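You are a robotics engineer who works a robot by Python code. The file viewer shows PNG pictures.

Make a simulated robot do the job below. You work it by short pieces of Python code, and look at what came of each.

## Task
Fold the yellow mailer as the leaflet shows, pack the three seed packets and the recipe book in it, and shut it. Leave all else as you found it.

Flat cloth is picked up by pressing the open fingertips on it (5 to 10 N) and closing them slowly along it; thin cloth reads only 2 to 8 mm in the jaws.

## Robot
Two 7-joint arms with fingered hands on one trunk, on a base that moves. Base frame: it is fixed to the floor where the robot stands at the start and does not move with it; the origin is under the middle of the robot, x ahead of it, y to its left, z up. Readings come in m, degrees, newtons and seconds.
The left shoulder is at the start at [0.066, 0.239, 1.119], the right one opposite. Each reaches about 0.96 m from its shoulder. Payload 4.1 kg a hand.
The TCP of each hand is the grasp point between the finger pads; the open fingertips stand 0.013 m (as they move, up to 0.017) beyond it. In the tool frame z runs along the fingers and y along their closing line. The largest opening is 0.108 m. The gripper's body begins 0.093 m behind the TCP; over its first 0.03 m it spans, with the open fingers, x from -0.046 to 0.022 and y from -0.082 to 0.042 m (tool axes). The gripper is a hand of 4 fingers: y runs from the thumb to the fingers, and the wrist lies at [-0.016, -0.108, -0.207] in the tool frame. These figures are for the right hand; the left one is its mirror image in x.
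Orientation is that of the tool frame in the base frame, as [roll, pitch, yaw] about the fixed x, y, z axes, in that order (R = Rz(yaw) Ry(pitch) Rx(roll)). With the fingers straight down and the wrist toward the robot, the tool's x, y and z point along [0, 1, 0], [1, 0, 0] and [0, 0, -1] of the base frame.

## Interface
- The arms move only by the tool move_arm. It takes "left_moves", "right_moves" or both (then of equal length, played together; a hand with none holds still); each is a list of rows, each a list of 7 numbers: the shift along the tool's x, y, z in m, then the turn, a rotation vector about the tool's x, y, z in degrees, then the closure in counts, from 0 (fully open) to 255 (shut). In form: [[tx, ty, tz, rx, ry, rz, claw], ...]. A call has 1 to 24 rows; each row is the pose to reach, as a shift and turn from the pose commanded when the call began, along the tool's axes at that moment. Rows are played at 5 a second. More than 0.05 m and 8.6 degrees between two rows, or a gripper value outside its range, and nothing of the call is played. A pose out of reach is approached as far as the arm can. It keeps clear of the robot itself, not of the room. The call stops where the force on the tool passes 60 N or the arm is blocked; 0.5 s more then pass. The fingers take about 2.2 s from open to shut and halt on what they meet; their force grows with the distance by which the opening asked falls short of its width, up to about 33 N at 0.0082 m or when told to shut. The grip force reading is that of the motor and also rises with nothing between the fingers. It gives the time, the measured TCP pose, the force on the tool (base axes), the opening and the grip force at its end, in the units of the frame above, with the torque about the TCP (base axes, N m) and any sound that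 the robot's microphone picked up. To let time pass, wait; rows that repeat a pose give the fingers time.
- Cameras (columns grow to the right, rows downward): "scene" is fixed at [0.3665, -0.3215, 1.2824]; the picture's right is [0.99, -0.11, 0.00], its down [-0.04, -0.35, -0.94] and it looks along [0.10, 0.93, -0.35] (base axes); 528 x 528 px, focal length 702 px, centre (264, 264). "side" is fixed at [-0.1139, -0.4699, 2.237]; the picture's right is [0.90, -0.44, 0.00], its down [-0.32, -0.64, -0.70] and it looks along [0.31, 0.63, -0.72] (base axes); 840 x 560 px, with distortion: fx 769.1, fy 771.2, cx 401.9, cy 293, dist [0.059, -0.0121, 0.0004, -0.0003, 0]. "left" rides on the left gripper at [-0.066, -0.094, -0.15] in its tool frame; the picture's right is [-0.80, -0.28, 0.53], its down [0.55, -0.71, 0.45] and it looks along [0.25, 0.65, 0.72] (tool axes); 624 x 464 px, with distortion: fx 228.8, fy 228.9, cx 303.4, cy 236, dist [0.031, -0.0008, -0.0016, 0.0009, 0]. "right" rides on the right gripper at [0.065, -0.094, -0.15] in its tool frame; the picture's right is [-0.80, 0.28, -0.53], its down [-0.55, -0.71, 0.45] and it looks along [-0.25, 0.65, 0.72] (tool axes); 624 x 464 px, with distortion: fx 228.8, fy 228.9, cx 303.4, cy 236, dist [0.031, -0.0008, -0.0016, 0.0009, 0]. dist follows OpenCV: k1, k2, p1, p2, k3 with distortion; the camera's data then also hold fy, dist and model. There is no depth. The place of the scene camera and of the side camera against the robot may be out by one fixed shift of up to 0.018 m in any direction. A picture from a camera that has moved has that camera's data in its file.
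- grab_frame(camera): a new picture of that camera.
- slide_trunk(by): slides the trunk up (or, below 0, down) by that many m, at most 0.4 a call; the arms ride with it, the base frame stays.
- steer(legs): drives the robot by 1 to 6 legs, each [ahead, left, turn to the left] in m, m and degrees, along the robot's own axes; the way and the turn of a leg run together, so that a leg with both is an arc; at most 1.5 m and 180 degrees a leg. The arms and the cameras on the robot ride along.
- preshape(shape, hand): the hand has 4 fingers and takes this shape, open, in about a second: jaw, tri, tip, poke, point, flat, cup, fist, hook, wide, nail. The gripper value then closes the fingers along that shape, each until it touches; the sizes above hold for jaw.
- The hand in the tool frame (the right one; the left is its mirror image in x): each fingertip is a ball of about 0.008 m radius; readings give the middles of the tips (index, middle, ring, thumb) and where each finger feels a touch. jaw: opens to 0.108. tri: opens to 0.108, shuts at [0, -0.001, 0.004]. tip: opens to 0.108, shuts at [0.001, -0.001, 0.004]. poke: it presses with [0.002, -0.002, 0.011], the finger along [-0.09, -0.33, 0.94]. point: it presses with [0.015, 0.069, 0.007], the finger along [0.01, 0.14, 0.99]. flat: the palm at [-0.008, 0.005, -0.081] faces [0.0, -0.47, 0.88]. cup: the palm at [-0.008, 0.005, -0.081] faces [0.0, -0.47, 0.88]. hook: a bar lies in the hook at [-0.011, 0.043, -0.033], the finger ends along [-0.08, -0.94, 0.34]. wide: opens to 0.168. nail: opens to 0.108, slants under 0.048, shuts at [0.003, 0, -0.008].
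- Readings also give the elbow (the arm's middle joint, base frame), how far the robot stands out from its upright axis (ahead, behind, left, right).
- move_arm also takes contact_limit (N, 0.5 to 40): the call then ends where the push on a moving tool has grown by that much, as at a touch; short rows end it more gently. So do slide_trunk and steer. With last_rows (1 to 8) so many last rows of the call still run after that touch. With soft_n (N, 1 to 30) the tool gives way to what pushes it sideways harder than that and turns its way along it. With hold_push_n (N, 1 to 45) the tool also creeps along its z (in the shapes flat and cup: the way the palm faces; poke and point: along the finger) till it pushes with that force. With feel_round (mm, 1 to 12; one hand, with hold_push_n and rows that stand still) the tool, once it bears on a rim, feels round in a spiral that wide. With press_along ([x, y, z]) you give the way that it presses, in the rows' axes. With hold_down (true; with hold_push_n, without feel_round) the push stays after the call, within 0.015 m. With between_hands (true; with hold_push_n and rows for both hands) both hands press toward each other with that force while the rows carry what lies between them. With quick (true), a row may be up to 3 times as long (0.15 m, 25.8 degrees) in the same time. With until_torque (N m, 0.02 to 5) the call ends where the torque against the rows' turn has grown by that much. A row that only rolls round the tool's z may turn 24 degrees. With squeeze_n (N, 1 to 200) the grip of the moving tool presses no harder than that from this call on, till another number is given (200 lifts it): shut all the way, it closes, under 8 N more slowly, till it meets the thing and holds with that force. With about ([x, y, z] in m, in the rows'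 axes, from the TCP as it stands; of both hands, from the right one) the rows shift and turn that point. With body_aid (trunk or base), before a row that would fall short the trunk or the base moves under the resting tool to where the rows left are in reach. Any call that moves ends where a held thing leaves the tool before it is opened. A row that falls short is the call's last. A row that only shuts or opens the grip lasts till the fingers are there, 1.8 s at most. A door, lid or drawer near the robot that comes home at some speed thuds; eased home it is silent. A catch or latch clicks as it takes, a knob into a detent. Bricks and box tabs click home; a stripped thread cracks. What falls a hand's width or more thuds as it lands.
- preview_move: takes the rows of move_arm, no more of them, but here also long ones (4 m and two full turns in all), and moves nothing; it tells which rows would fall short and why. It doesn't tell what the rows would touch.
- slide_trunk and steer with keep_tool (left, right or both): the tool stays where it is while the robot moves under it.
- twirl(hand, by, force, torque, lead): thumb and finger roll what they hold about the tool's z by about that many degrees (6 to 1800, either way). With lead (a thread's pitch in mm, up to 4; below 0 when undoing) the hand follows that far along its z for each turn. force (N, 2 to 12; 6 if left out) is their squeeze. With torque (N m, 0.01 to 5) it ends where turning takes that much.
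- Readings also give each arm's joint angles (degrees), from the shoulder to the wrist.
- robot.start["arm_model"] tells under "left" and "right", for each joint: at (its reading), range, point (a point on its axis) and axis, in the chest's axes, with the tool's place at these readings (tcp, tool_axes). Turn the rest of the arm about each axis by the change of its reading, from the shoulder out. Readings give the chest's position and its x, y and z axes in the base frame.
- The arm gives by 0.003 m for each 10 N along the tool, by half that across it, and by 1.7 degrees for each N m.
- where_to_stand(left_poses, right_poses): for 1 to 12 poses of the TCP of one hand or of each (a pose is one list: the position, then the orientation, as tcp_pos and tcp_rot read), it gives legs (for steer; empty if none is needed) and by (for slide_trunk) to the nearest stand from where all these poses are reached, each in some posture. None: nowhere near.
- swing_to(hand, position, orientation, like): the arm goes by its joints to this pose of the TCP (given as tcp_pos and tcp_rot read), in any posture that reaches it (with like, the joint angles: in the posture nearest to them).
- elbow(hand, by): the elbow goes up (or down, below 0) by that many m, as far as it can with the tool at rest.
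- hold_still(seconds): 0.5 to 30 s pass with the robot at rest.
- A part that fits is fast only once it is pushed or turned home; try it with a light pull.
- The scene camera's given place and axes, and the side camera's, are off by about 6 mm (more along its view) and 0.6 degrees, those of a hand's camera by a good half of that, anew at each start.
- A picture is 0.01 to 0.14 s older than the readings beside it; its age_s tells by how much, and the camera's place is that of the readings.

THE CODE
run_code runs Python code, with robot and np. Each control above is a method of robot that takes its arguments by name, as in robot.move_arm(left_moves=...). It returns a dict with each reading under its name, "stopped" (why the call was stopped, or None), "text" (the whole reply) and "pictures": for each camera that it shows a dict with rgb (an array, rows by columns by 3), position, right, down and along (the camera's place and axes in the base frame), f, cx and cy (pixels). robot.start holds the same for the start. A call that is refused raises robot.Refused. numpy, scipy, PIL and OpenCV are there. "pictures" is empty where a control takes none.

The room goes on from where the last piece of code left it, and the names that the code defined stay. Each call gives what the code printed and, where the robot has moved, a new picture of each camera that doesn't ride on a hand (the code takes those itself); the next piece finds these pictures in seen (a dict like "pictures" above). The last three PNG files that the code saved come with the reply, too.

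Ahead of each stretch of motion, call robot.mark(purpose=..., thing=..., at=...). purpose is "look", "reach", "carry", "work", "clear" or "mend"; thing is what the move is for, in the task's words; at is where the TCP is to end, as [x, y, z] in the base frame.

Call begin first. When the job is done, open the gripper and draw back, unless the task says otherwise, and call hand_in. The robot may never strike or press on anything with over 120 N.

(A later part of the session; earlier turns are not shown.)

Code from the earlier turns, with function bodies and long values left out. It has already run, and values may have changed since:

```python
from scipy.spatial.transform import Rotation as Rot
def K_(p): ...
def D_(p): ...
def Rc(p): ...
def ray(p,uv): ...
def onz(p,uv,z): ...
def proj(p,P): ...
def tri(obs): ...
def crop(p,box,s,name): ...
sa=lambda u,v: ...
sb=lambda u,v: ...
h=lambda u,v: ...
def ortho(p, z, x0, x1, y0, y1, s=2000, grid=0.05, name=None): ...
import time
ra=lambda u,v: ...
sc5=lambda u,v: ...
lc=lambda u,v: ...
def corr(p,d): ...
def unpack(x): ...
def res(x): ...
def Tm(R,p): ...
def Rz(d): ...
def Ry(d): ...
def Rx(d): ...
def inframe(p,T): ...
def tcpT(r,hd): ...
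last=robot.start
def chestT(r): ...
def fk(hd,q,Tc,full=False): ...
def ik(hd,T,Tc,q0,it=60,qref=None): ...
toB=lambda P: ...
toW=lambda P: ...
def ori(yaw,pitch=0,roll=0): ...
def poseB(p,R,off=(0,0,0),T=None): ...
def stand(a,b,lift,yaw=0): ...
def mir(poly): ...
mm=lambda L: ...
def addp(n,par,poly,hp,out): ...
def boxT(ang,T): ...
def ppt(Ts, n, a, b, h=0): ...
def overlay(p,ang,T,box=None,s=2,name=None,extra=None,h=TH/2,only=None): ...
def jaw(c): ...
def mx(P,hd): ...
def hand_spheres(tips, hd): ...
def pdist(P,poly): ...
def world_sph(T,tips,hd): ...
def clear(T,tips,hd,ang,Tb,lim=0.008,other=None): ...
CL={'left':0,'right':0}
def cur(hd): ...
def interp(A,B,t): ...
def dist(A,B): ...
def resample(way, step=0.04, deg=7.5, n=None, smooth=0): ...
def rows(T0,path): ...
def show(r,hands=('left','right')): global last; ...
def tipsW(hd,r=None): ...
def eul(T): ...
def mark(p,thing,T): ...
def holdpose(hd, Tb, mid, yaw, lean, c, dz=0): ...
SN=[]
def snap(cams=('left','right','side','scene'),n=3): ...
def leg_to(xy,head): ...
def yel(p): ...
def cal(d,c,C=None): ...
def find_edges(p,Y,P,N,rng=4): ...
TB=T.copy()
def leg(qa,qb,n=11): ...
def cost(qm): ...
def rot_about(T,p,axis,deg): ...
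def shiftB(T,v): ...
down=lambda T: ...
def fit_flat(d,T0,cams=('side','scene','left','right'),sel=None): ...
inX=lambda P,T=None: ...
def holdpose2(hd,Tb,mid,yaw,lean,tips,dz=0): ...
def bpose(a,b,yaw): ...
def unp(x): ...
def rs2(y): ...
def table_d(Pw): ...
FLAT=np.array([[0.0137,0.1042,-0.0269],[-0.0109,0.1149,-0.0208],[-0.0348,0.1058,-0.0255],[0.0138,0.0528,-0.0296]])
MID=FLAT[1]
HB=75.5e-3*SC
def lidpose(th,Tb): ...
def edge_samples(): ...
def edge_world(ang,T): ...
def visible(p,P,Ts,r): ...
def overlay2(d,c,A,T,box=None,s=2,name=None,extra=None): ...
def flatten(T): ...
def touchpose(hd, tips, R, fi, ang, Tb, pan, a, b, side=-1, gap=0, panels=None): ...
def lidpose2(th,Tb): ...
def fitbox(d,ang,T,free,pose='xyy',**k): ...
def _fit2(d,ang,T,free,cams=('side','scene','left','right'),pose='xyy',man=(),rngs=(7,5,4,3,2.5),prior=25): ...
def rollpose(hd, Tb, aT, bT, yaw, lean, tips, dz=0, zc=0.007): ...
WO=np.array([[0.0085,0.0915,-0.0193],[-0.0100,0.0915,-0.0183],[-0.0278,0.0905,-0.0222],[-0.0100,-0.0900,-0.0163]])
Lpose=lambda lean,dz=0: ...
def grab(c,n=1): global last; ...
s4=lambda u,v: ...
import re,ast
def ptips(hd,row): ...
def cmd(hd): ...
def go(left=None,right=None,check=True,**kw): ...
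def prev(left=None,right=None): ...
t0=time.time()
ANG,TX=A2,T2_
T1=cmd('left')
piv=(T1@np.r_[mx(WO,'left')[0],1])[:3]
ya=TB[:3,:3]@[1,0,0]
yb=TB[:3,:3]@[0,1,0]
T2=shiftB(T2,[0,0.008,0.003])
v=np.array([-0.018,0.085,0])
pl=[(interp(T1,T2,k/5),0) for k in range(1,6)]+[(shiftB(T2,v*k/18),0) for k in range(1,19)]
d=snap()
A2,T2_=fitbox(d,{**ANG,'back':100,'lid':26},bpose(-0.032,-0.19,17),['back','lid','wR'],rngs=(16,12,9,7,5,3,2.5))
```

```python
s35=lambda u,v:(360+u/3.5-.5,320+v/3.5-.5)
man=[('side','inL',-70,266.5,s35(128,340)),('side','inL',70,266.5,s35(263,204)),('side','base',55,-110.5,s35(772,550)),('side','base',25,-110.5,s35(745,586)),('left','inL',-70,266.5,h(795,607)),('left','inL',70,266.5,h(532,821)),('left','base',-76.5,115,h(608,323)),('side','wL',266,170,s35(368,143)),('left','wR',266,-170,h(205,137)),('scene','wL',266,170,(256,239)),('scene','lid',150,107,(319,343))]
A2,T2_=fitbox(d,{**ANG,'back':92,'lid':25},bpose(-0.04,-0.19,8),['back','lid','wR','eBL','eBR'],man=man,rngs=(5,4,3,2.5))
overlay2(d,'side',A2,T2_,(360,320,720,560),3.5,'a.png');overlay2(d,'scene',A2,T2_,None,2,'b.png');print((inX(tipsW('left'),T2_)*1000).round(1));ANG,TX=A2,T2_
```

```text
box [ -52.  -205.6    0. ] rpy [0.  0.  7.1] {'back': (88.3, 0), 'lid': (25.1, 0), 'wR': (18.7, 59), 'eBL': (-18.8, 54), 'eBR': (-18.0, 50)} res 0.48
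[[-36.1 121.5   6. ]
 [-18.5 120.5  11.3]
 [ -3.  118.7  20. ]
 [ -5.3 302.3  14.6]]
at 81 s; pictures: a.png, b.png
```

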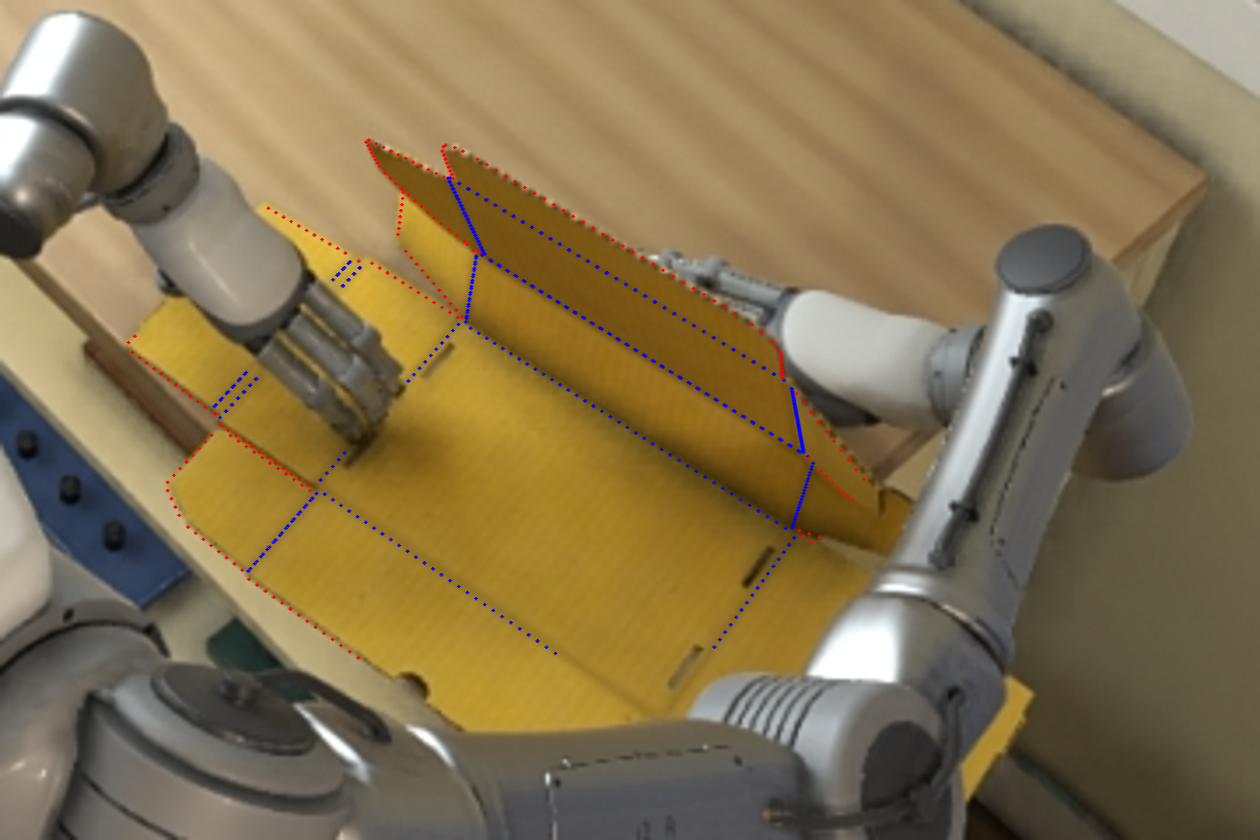

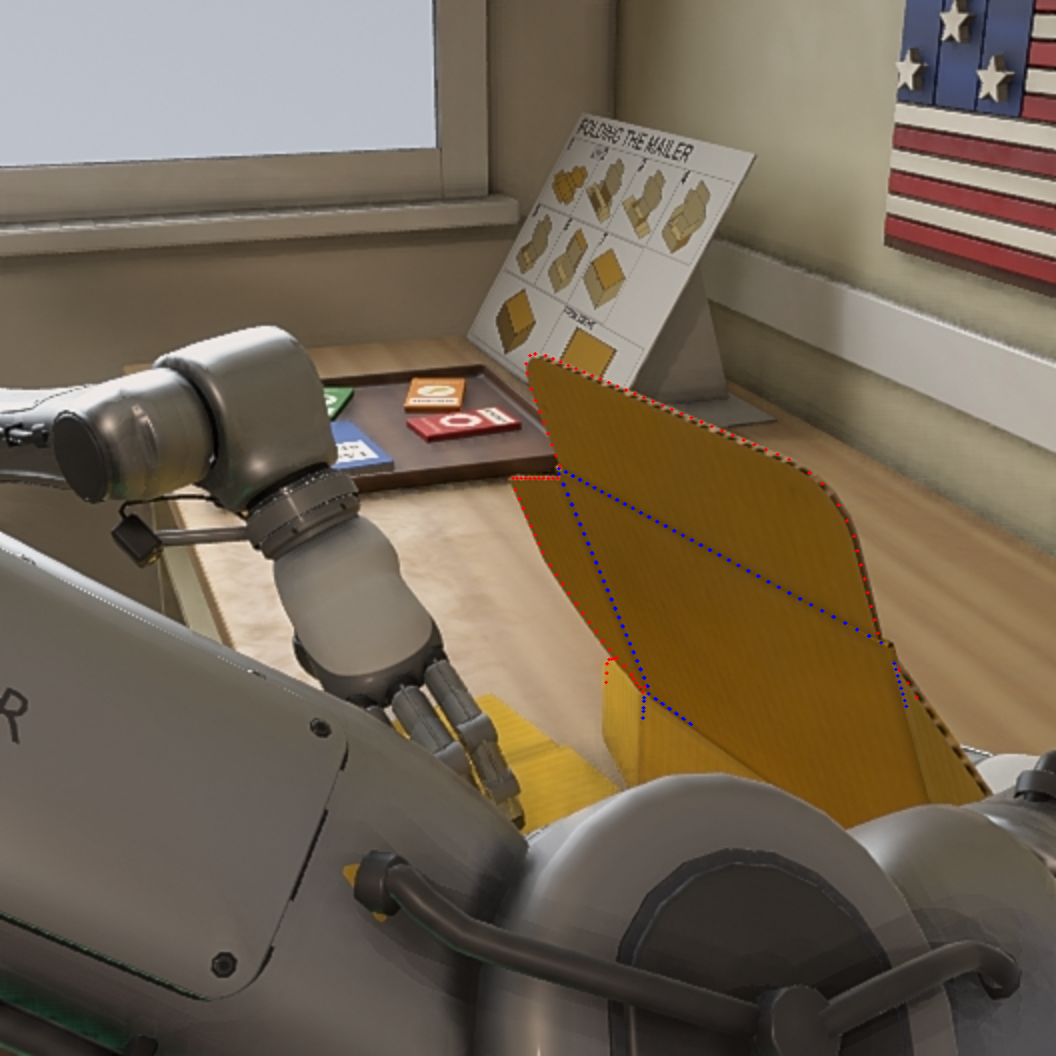

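```python
T1=cmd('left');v=np.array([-0.004,0.108,0]);n=23
pl=[(shiftB(T1,v*k/n),0) for k in range(1,n+1)];pl.append(pl[-1])
mark('mend','yellow mailer: draw it back to the working place',pl[-1][0])
go(left=pl,hold_push_n=7,press_along=down(T1),hold_down=True)
d=snap();A2,T2_=fitbox(d,ANG,bpose(-0.06,-0.105,3),['back','lid','wR'],rngs=(16,12,9,7,5,3,2.5))
overlay2(d,'side',A2,T2_,(340,290,700,560),3.3,'a.png');overlay2(d,'right',A2,T2_,None,2,'b.png');print((inX(tipsW('left'),T2_)*1000).round(1))
```

```text
t 86.3 stopped: None {'left_still pressing with': 7, "left joints allow a turn about the tool's z of": [230.0, -100.0], 'stops so far': '1, the hardest at 62 N'}
  left B [-96.9 111.8  -8. ] F [-0.9 -2.   7.7] M [-0.69  0.06 -0.03] w 0.1679 g 0.0 q [ 14  57 -42 128  54 -53 -37] elb [-0.41  0.44  0.21] {'left_touch': [[-0.0102, 0.0956, -0.014], None, None, None]}
  right B [  75.3 -243.8   -5.2] F [-0.6 -0.2 -1.1] M [0.   0.01 0.02] w 0.1039 g 0.0 q [ 47  26 -25  55  99 -91 -88] elb [-0.2  -0.45  0.22] {}
box [ -75.4 -105.5    0. ] rpy [ 0.   0.  -2.6] {'back': (81.8, 0), 'lid': (22.6, 0), 'wR': (17.5, 89)} res 0.56
[[-36.4 123.3   3.9]
 [-18.9 124.1  10.9]
 [ -3.3 125.   19.5]
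 [-36.7 305.6  13. ]]
at 86 s; pictures: scene, side, a.png, b.png
```

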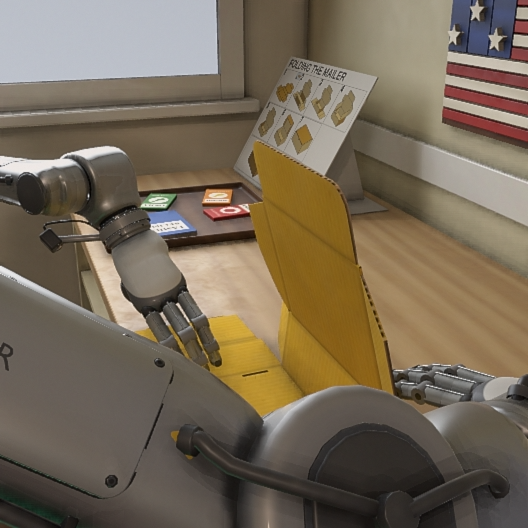

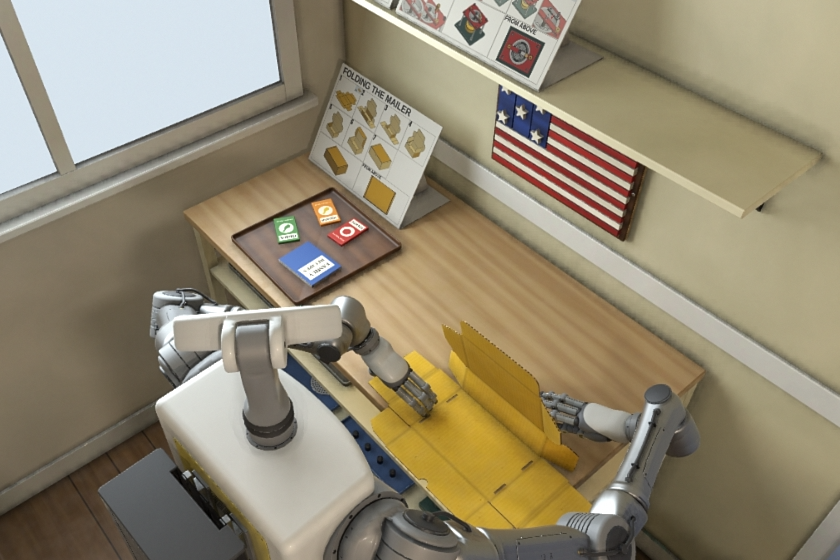

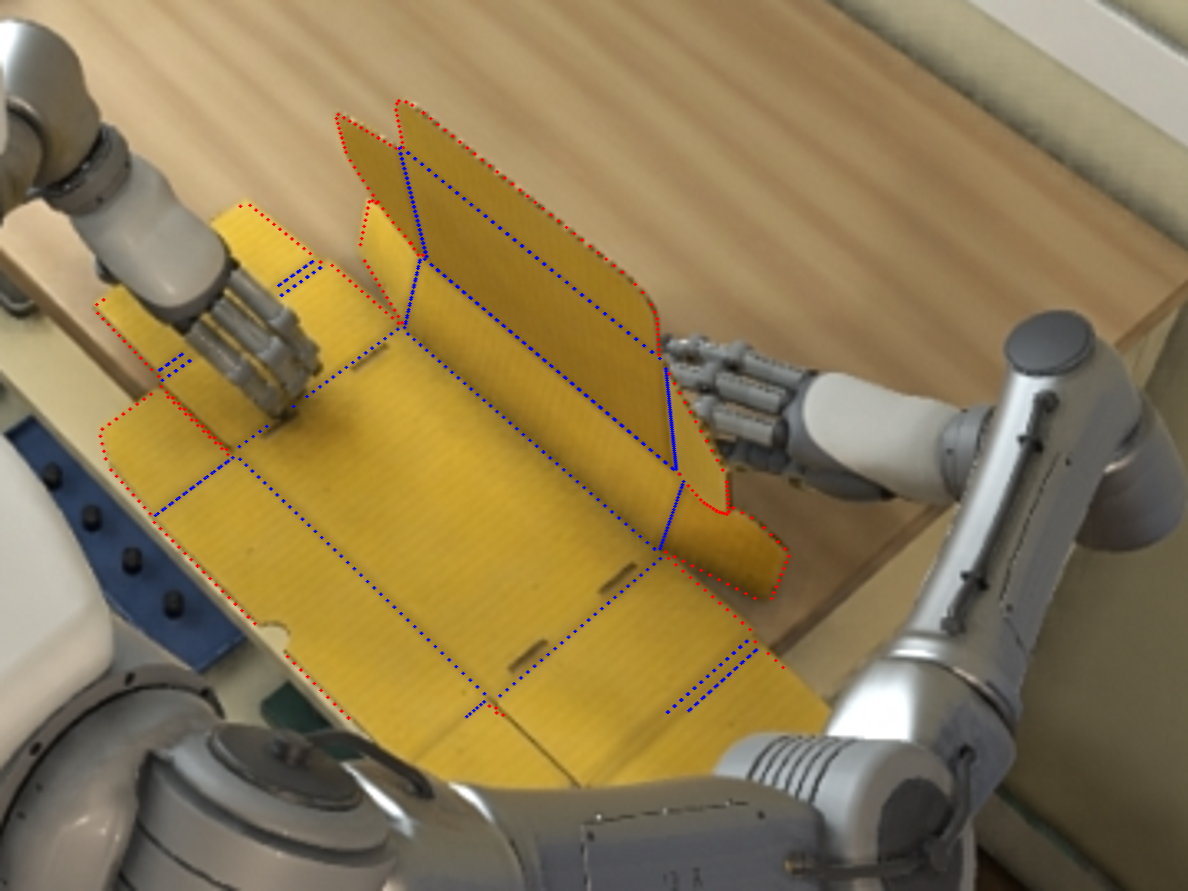

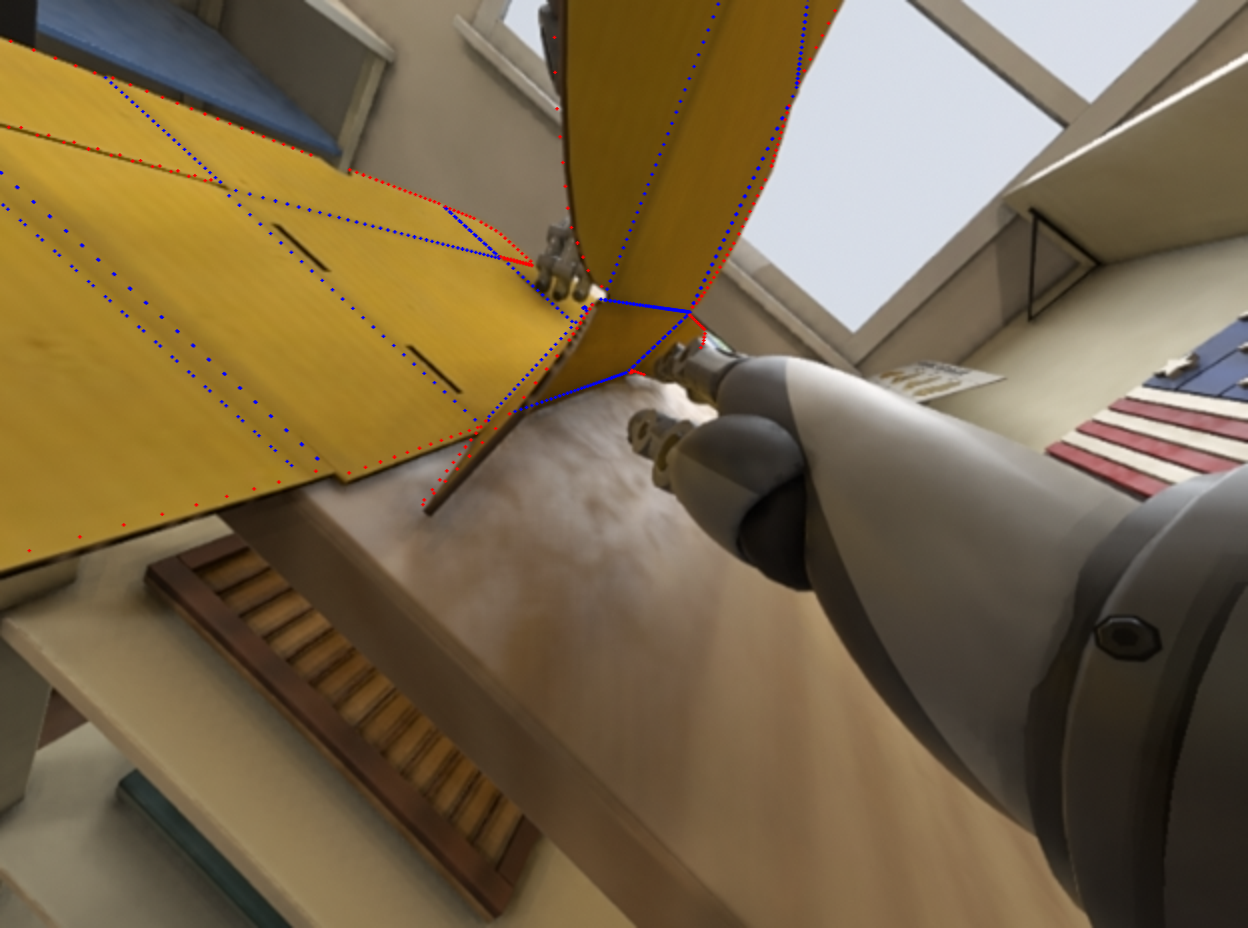

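```python
ANG,TX=A2,T2_
Hf=rollpose('left',TX,0.012,0.09,-82,8,WO);Lh=(Hf,WO,'left');print((inX(mx(WO,'left')@Hf[:3,:3].T+Hf[:3,3])*1000).round().tolist())
for fr in(90,120,135,150):print(fr,clear(*Lh,{**ANG,'front':fr},TX,0.02))
def frontpose(th,Tb,gap=0):
    f=lambda v:np.interp(th,[0,20,45,90,120,150],v)
    R=ori(f([48,48,46,42,40,40]),f([18,18,15,5,-5,-12]),0)
    return touchpose('right',FLAT,R,1,{'front':th},Tb,'front',-HB-f([.052,.052,.054,.055,.055,.055]),-0.03,gap=gap)
Tc=chestT(last);q=np.array(last['right_joint angles'])
for th in(0,10,20,30,45,60,75,90,105,120,135,148):
    T=frontpose(th,TX);q,e=ik('right',T,Tc,q);_,P,_=fk('right',q,Tc,True)
    print(th,q.round(),round(e,3),toB(P[5]).round(2),(inX((T@np.r_[MID,1])[:3])*1000).round(),clear(T,FLAT,'right',{**ANG,'front':th},TX,0.012,Lh))
```

```text
[[19.0, -92.0, 7.0], [37.0, -90.0, 9.0], [54.0, -86.0, 15.0], [12.0, 90.0, 7.0]]
90 {'base': 'th2:-1', 'back': 'rng2:16', 'lid': 'wrist:7', 'tuck': 'wrist:7', 'wL': 'wrist:7', 'outR': 'idx2:18', 'table': 'th2:1'}
120 {'base': 'th2:-1', 'back': 'rng2:16', 'lid': 'wrist:7', 'tuck': 'wrist:7', 'wL': 'wrist:7', 'outR': 'idx2:18', 'table': 'th2:1'}
135 {'base': 'th2:-1', 'front': 'th1:14', 'back': 'rng2:16', 'lid': 'wrist:7', 'tuck': 'wrist:7', 'wL': 'wrist:7', 'outR': 'idx2:18', 'table': 'th2:1'}
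150 {'base': 'th2:-1', 'front': 'th2:8', 'back': 'rng2:16', 'lid': 'wrist:7', 'tuck': 'wrist:7', 'wL': 'wrist:7', 'outR': 'idx2:18', 'table': 'th2:1'}
0 [-33.  17. -33. 133.  20. -44. -27.] 0.0 [[-0.39 -0.33  0.08]] [[-128.  -30.  -29.]] {'front': 'rng1:-0', 'eFR': 'rng1:8'}
10 [-34.  17. -33. 135.  19. -46. -27.] 0.0 [[-0.39 -0.33  0.09]] [[-132.  -30.  -14.]] {'front': 'rng1:-0', 'eFR': 'rng1:11'}
20 [-34.  17. -33. 138.  18. -49. -26.] 0.0 [[-0.39 -0.33  0.11]] [[-132.  -30.   -1.]] {'front': 'rng1:-0'}
30 [-34.  15. -34. 140.  15. -53. -24.] 0.0 [[-0.39 -0.32  0.13]] [[-130.  -30.   12.]] {'front': 'rng2:-0'}
45 [-34.  14. -35. 142.  11. -58. -21.] 0.006 [[-0.39 -0.31  0.14]] [[-127.  -30.   25.]] {'front': 'rng2:-0'}
60 [-30.  14. -37. 142.   6. -66. -15.] 0.031 [[-0.38 -0.3   0.16]] [[-120.  -30.   37.]] {'front': 'rng2:-0'}
75 [-26.  12. -39. 142.   2. -75. -11.] 0.049 [[-0.36 -0.29  0.17]] [[-108.  -30.   47.]] {'front': 'rng2:-0'}
90 [-23.   4. -37. 142.   0. -86. -14.] 0.051 [[-0.34 -0.28  0.19]] [[-94. -30.  54.]] {'front': 'rng2:-0'}
105 [-19.  -8. -33. 142.  -4. -98. -21.] 0.035 [[-0.32 -0.26  0.22]] [[-78. -30.  56.]] {'front': 'rng2:-0'}
120 [ -13.  -13.  -30.  142.   -8. -107.  -23.] 0.009 [[-0.29 -0.26  0.25]] [[-61. -30.  53.]] {'front': 'rng2:-0'}
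135 [  -8.  -14.  -28.  140.   -9. -111.  -22.] 0.0 [[-0.27 -0.26  0.26]] [[-45. -30.  46.]] {'front': 'rng2:-0', 'other': 'rng2-idx1:21'}
148 [  -5.  -14.  -26.  136.   -9. -113.  -22.] 0.0 [[-0.25 -0.25  0.26]] [[-34. -30.  36.]] {'front': 'mid2:-0', 'other': 'rng2-idx1:13'}
at 86 s; pictures: none, as the robot has not moved
```

```python
for sh,lift in((-0.09,0),(-0.09,0.06),(-0.12,0.03)):
    Tc2=shiftB(Tc,[sh,0,lift]);q=np.array([0,35,-30,110,50,-50,-20.]);print(sh,lift)
    for th in(0,45,90,120,148):
        T=frontpose(th,TX);q,e=ik('right',T,Tc2,q,qref=[10,35,-35,110,50,-60,-20]);_,P,_=fk('right',q,Tc2,True);print('  ',th,q.round(),round(e,3),toB(P[3]).round(2))
    print('  L',ik('left',Hf,Tc2,last['left_joint angles']),'Rnow',ik('right',cur('right'),Tc2,last['right_joint angles'])[1].round(3))
```

```text
-0.09 0
   0 [-19.  19. -32. 126.  21. -47. -18.] 0.0 [[-0.71 -0.45  0.07]]
   45 [-16.  19. -34. 135.  14. -60.  -9.] 0.0 [[-0.69 -0.45  0.06]]
   90 [ -3.  19. -37. 139.  11. -83.   7.] 0.0 [[-0.6  -0.45  0.05]]
   120 [ 11.  20. -38. 136.  17. -97.  17.] 0.0 [[-0.5  -0.45  0.07]]
   148 [  18.   21.  -39.  130.   24. -101.   20.] 0.0 [[-0.46 -0.46  0.09]]
  L (array([ 41.13553746,  25.0213687 , -50.02383773,  94.95183459,  57.65095502, -62.75181047, -28.88000042]), np.float64(6.3604060789662735e-06)) Rnow 0.05
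-0.09 0.06
   0 [-19.  18. -32. 116.  25. -39. -24.] 0.0 [[-0.71 -0.44  0.13]]
   45 [-19.  17. -33. 126.  16. -51. -14.] 0.0 [[-0.71 -0.44  0.12]]
   90 [ -8.  18. -37. 131.   9. -72.   2.] 0.0 [[-0.63 -0.44  0.11]]
   120 [  5.  19. -39. 129.  13. -87.  12.] 0.0 [[-0.54 -0.45  0.12]]
   148 [ 13.  20. -40. 123.  19. -92.  15.] 0.0 [[-0.49 -0.45  0.13]]
  L (array([ 38.58054173,  22.29676636, -51.83273181,  87.47306214,  56.65740648, -57.27621788, -34.36402665]), np.float64(3.8799711721748986e-05)) Rnow 0.069
-0.12 0.03
   0 [-14.  18. -32. 118.  24. -43. -19.] 0.0 [[-0.71 -0.45  0.09]]
   45 [-13.  18. -32. 128.  17. -56. -10.] 0.0 [[-0.7  -0.44  0.09]]
   90 [ -1.  19. -36. 132.  13. -77.   5.] 0.0 [[-0.62 -0.45  0.08]]
   120 [ 11.  20. -37. 128.  18. -91.  15.] 0.0 [[-0.53 -0.45  0.1 ]]
   148 [ 19.  21. -38. 122.  24. -95.  17.] 0.0 [[-0.48 -0.45  0.12]]
  L (array([ 43.15635193,  22.33000441, -50.65180764,  84.63645461,  60.71260478, -58.8363893 , -35.49439689]), np.float64(6.210069204310123e-05)) Rnow 0.082
at 86 s; pictures: none, as the robot has not moved
```

```python
s58=[s for s in SN if abs(s['r']['t']-58)<.1][0];print(toB(onz(cal(s58,'right'),[h(165,92),h(385,95),h(400,125),h(500,225)],0.03)).round(2))
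T1=cmd('left');Hh=shiftB(Hf,[-0.01,0,0.025])
pl0=[(shiftB(T1,[0,0,0.008]),0),(shiftB(cur('left'),[0,0,0.022]),0)]
wr=[(cmd('right'),0),(shiftB(cur('right'),[0.02,-0.03,0.01]),0),(poseB((0.07,-0.40,0.08),ori(88,15),MID),0),(poseB((-0.10,-0.37,0.085),ori(62,15),MID),0)]
pr=resample(wr,0.035,7,smooth=2);n=len(pr)
pl=pl0+resample([(pl0[-1][0],0),(shiftB(Hh,[-0.025,0.06,0.008]),0),(Hh,0)],n=n-2,smooth=1)
for (T,c),(T2,c2) in zip(pl,pr):print(clear(T,WO,'left',ANG,TX,0.012),clear(T2,FLAT,'right',{**ANG,'back':72},TX,0.015))
prev(pl,pr)
```

```text
[[-1.37  0.47 -0.81]
 [-1.34  1.13 -0.81]
 [-1.22  1.07 -0.81]
 [-0.77  1.08 -0.81]]
{'base': 'idx2:2', 'outL': 'idx2:1', 'table': 'idx2:3'} {}
{} {}
{} {}
{} {}
{} {}
{} {}
{} {}
{} {}
{} {}
{} {}
{} {}
{} {}
{'tuck': 'wrist:11'} {}
every row is in reach
at 86 s; pictures: scene, side
```

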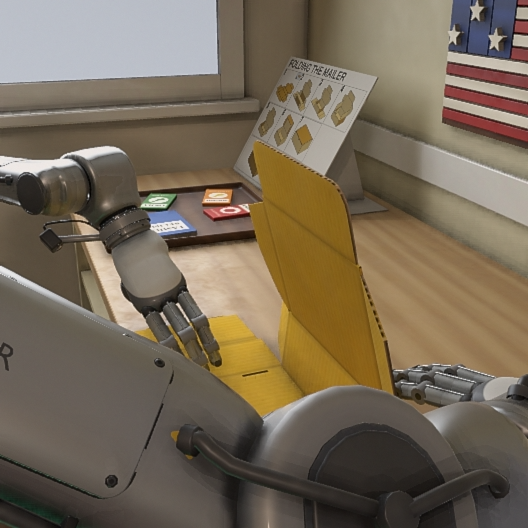

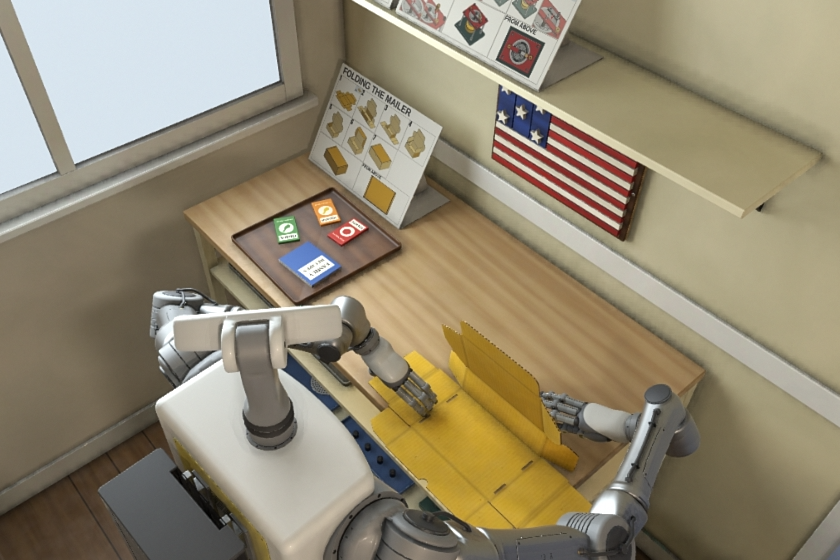

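```python
wr=[(cmd('right'),0),(shiftB(cur('right'),[0.02,-0.03,0.01]),0),(poseB((0.065,-0.375,0.075),ori(85,12),MID),0),(poseB((-0.06,-0.335,0.075),ori(60,12),MID),0)]
pr=resample(wr,0.035,7,n=n,smooth=2);print([clear(T2,FLAT,'right',{**ANG,'back':72},TX,0.012) for T2,c in pr])
mark('reach','yellow mailer: front wall',frontpose(0,TX))
go(left=pl,right=pr)
show(robot.steer(legs=[[-0.09,0,0]],keep_tool='left'))
d=snap();A2,T2_=fitbox(d,{**ANG,'back':72},TX,['back','lid','wR','eBR','eBL'],rngs=(16,12,9,7,5,3,2.5))
overlay2(d,'side',A2,T2_,(340,290,700,560),3.3,'a.png');overlay2(d,'right',A2,T2_,None,2,'b.png');print((inX(tipsW('left'),T2_)*1000).round(1))
```

```text
[{}, {}, {}, {}, {}, {}, {}, {}, {}, {}, {}, {}, {}]
t 89.4 stopped: None {"left joints allow a turn about the tool's z of": [250.0, -100.0], "right joints allow a turn about the tool's z of": [140.0, -190.0], 'stops so far': '1, the hardest at 62 N'}
  left B [ -67.2 -107.7   14.3] F [ 0.6 -0.3 -0.8] M [-0.01 -0.01  0.02] w 0.1681 g 0.1 q [ 33  29 -52 116  47 -69 -15] elb [-0.28  0.28  0.15] {}
  right B [-122.6 -423.6   30.1] F [ 0.3 -0.5 -0.6] M [-0.02  0.03  0.01] w 0.1039 g 0.0 q [ -6  55  -6 125  81 -58 -35] elb [-0.52 -0.65  0.2 ] {}
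t 91.9 stopped: None {'stops so far': '1, the hardest at 62 N'}
  left B [ -65.6 -107.3   14.3] F [-0.8  0.9  0.5] M [-0.01  0.   -0.02] w 0.1681 g 0.0 q [ 42  27 -50 100  57 -65 -25] elb [-0.32  0.26  0.18] {}
  right B [-212.7 -423.7   30.7] F [0.3 0.1 0.1] M [0.03 0.03 0.03] w 0.1039 g 0.1 q [ -6  55  -6 125  81 -58 -36] elb [-0.61 -0.66  0.2 ] {}
box [-76.2 -98.    0. ] rpy [ 0.   0.  -3.2] {'back': (82.1, 0), 'lid': (21.9, 0), 'wR': (14.8, 119), 'eBR': (-19.3, 59), 'eBL': (-1.0, 17)} res 0.56
[[ 13.3 -99.9  32.2]
 [ 32.1 -98.7  34.8]
 [ 49.  -96.5  40.4]
 [  4.4  81.5  31.7]]
at 92 s; pictures: scene, side, a.png, b.png
```

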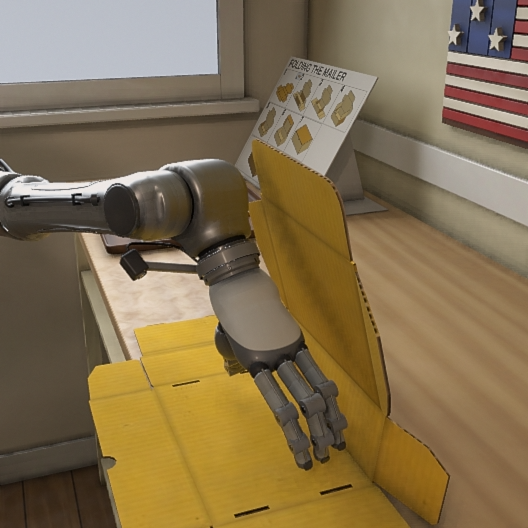

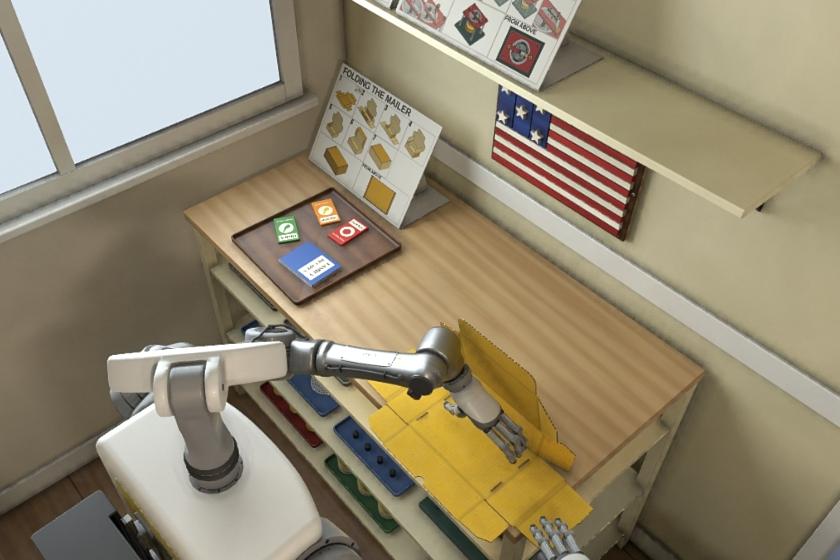

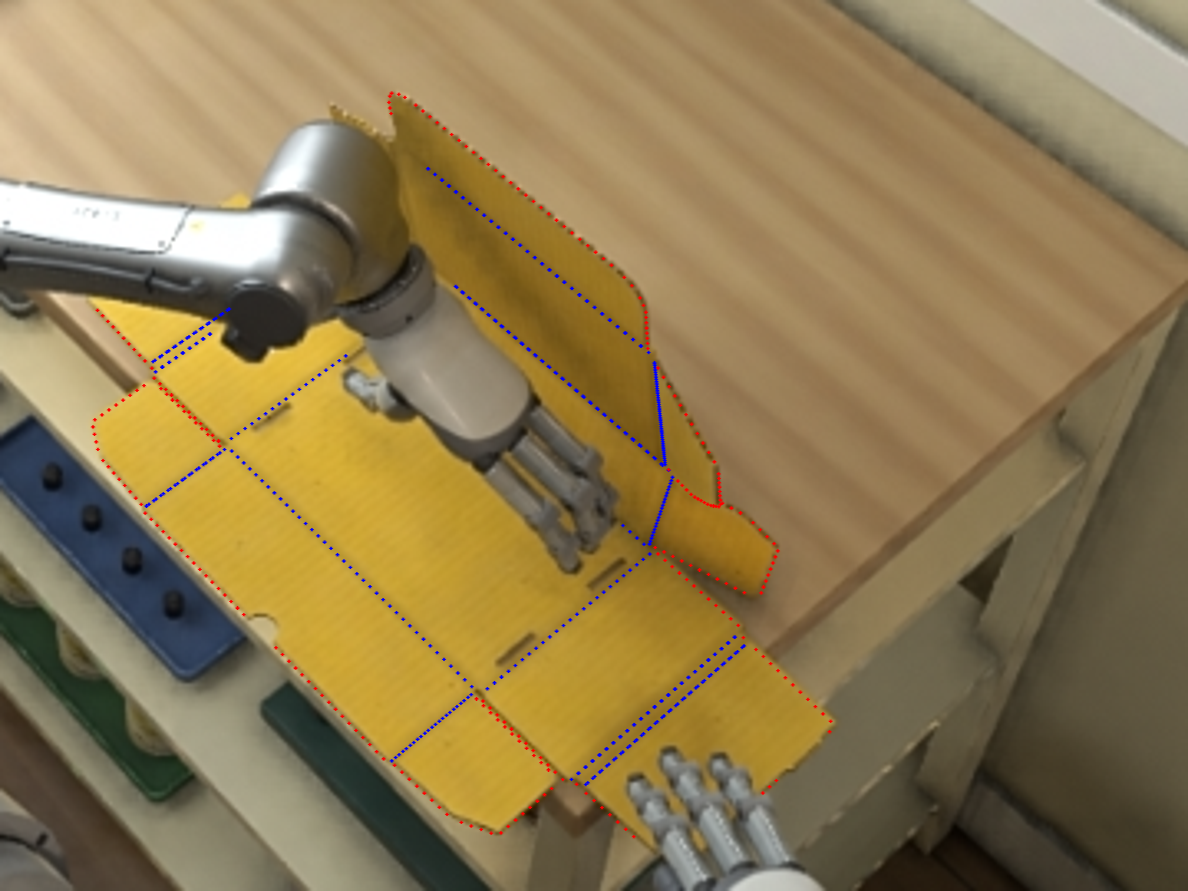

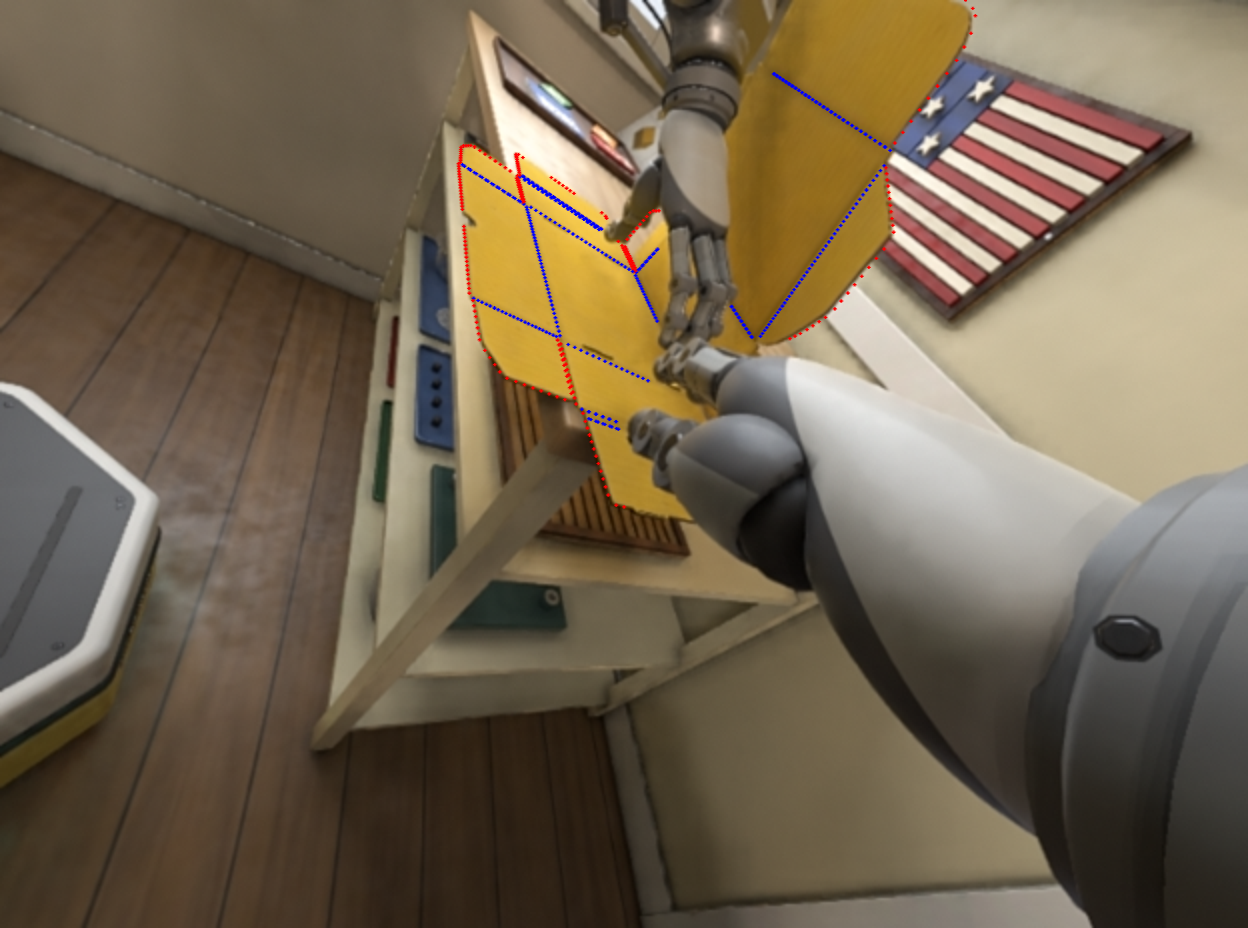

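```python
ANG,TX=A2,T2_;ANG['eBL']=-19
Hf=rollpose('left',TX,0.010,0.092,-82,8,WO,0.003)
F0=frontpose(0,TX,gap=0.005)
wr=[(cmd('right'),0),(shiftB(F0,[-0.065,-0.10,0.085]),0),(shiftB(F0,[-0.06,-0.035,-0.004]),0),(shiftB(F0,[-0.03,-0.015,-0.004]),0),(F0,0)]
pr=resample(wr,0.025,7,smooth=1);n=len(pr);print([clear(T2,FLAT,'right',ANG,TX,0.008) for T2,c in pr])
pl=resample([(cmd('left'),0),(Hf,0)],n=6);pl+=[pl[-1]]*(n-6)
mark('reach','yellow mailer: under the front wall',F0)
go(left=pl,right=pr)
T1=cmd('left');go(left=[(T1,0)]*6,hold_push_n=25,press_along=down(T1),hold_down=True)
d=snap();A2,T2_=fitbox(d,ANG,TX,['back','lid'],rngs=(7,5,3,2.5));print((inX(tipsW('left'),T2_)*1000).round(1),(inX(tipsW('right'),T2_)*1000).round(1))
overlay2(d,'right',A2,T2_,None,2,'b.png');
```

```text
[{}, {}, {}, {}, {}, {}, {}, {}, {}, {}, {}, {}, {}, {}, {'front': 'rng1:5'}]
t 95.8 stopped: None {"left joints allow a turn about the tool's z of": [170.0, -100.0], "right joints allow a turn about the tool's z of": [20.0, -290.0], 'stops so far': '1, the hardest at 62 N'}
  left B [-60.5 -96.9  -7.2] F [0.2 0.  0.2] M [-0.01 -0.01  0.  ] w 0.1681 g 0.1 q [ 41  27 -51  97  58 -63 -28] elb [-0.33  0.26  0.18] {}
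  right B [-288.6 -187.8  -90.2] F [0.  0.1 0.4] M [-0.    0.02  0.01] w 0.1039 g 0.0 q [-22  12 -29 126  22 -49 -25] elb [-0.72 -0.4   0.07] {}
t 97.5 stopped: None {'left_mean force': [-2.8, 2.35, 18.86], 'left_still pressing with': 25, 'right_mean force': [-0.1, -0.09, 0.07], "left joints allow a turn about the tool's z of": [170.0, -100.0], 'stops so far': '1, the hardest at 62 N'}
  left B [-61.3 -98.  -11.6] F [-1.8  3.5 25.6] M [ 0.01 -0.08  0.01] w 0.1676 g 0.1 q [ 41  26 -51  96  58 -62 -29] elb [-0.32  0.25  0.18] {'left_touch': [[-0.0112, 0.0953, -0.0137], [0.0043, 0.0962, -0.0118], None, [0.0103, -0.0905, -0.0102]]}
  right B [-289.6 -186.3  -88.5] F [ 0.2 -0.3  0.4] M [-0.01  0.03 -0.03] w 0.1039 g 0.1 q [-21  12 -29 125  22 -49 -25] elb [-0.72 -0.4   0.06] {}
box [-75. -98.   0.] rpy [ 0.   0.  -2.9] {'back': (82.6, 0), 'lid': (21.4, 0)} res 0.49
[[ 14.4 -92.    5.6]
 [ 32.8 -89.6   9.6]
 [ 49.6 -87.7  15.4]
 [ 10.4  92.3   6.1]] [[-158.4  -22.9  -31.8]
 [-132.7  -29.7  -32.9]
 [-122.1  -52.8  -30.9]
 [-191.6  -58.5  -44.6]]
at 98 s; pictures: scene, side, b.png
```

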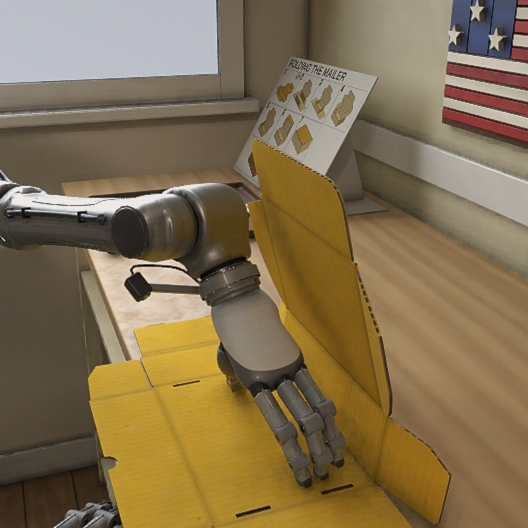

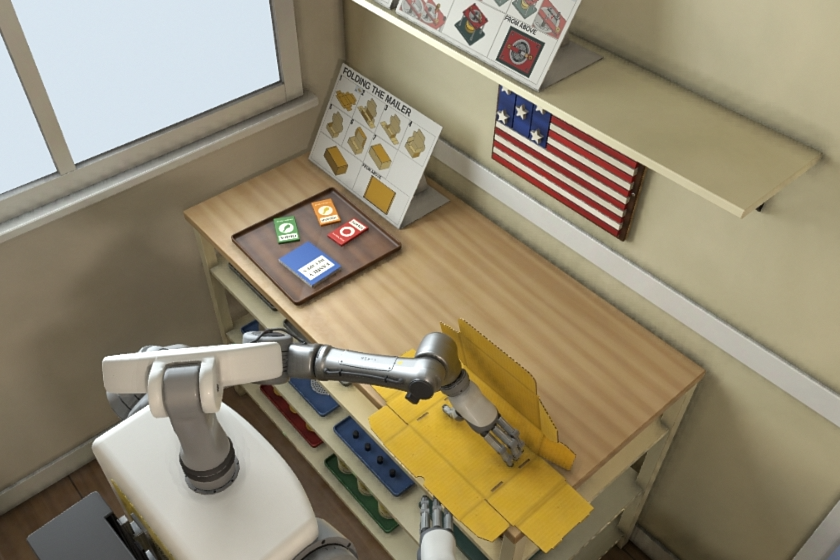

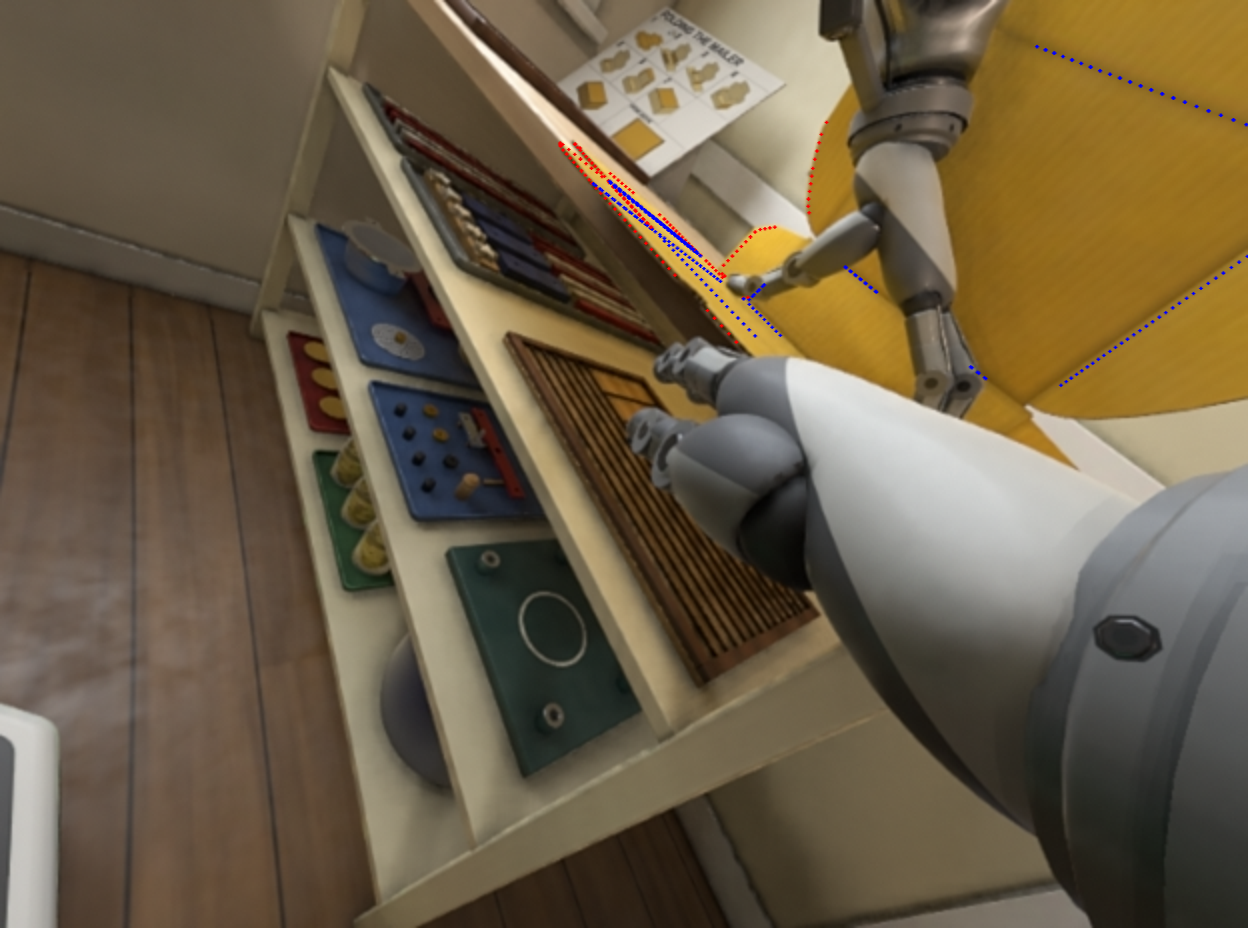

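```python
TX=T2_
pr=[(frontpose(t,TX),0) for t in(0,7,14,21,28,35,43,51,59,67,75,83,91,99,107,115,123,130)]
mark('work','yellow mailer: fold the front wall up',frontpose(148,TX))
go(right=pr)
d=snap();A2,T2_=fitbox(d,{**ANG,'front':128},TX,['front','eFR','eFL'],rngs=(9,7,5,3,2.5))
overlay2(d,'scene',A2,T2_,None,2,'a.png');overlay2(d,'left',A2,T2_,None,2,'b.png');
```

```text
t 101.6 stopped: None {'left_still pressing with': 25, "right joints allow a turn about the tool's z of": [60.0, -180.0], 'stops so far': '1, the hardest at 62 N'}
  left B [-61.1 -97.7 -12.4] F [-1.3  2.2 25.7] M [-0.02 -0.1   0.05] w 0.1681 g 0.1 q [ 41  26 -51  96  58 -62 -29] elb [-0.32  0.25  0.18] {'left_touch': [[-0.0125, 0.0955, -0.0144], [0.0049, 0.0964, -0.0107], None, [0.0102, -0.0909, -0.0104]]}
  right B [-228.9 -187.    45.6] F [-2.2  1.2  1. ] M [-0.02 -0.07  0.16] w 0.1039 g 0.1 q [  10   13  -35  133   15 -102   11] elb [-0.51 -0.41  0.06] {'right_touch': [None, None, [-0.0402, 0.1131, -0.0286], None]}
box [-75.  -97.7   0. ] rpy [ 0.   0.  -2.7] {'front': (128.0, 84), 'eFR': (-2.9, 54), 'eFL': (-1.2, 67)} res 0.45
at 102 s; pictures: scene, side, a.png, b.png
```

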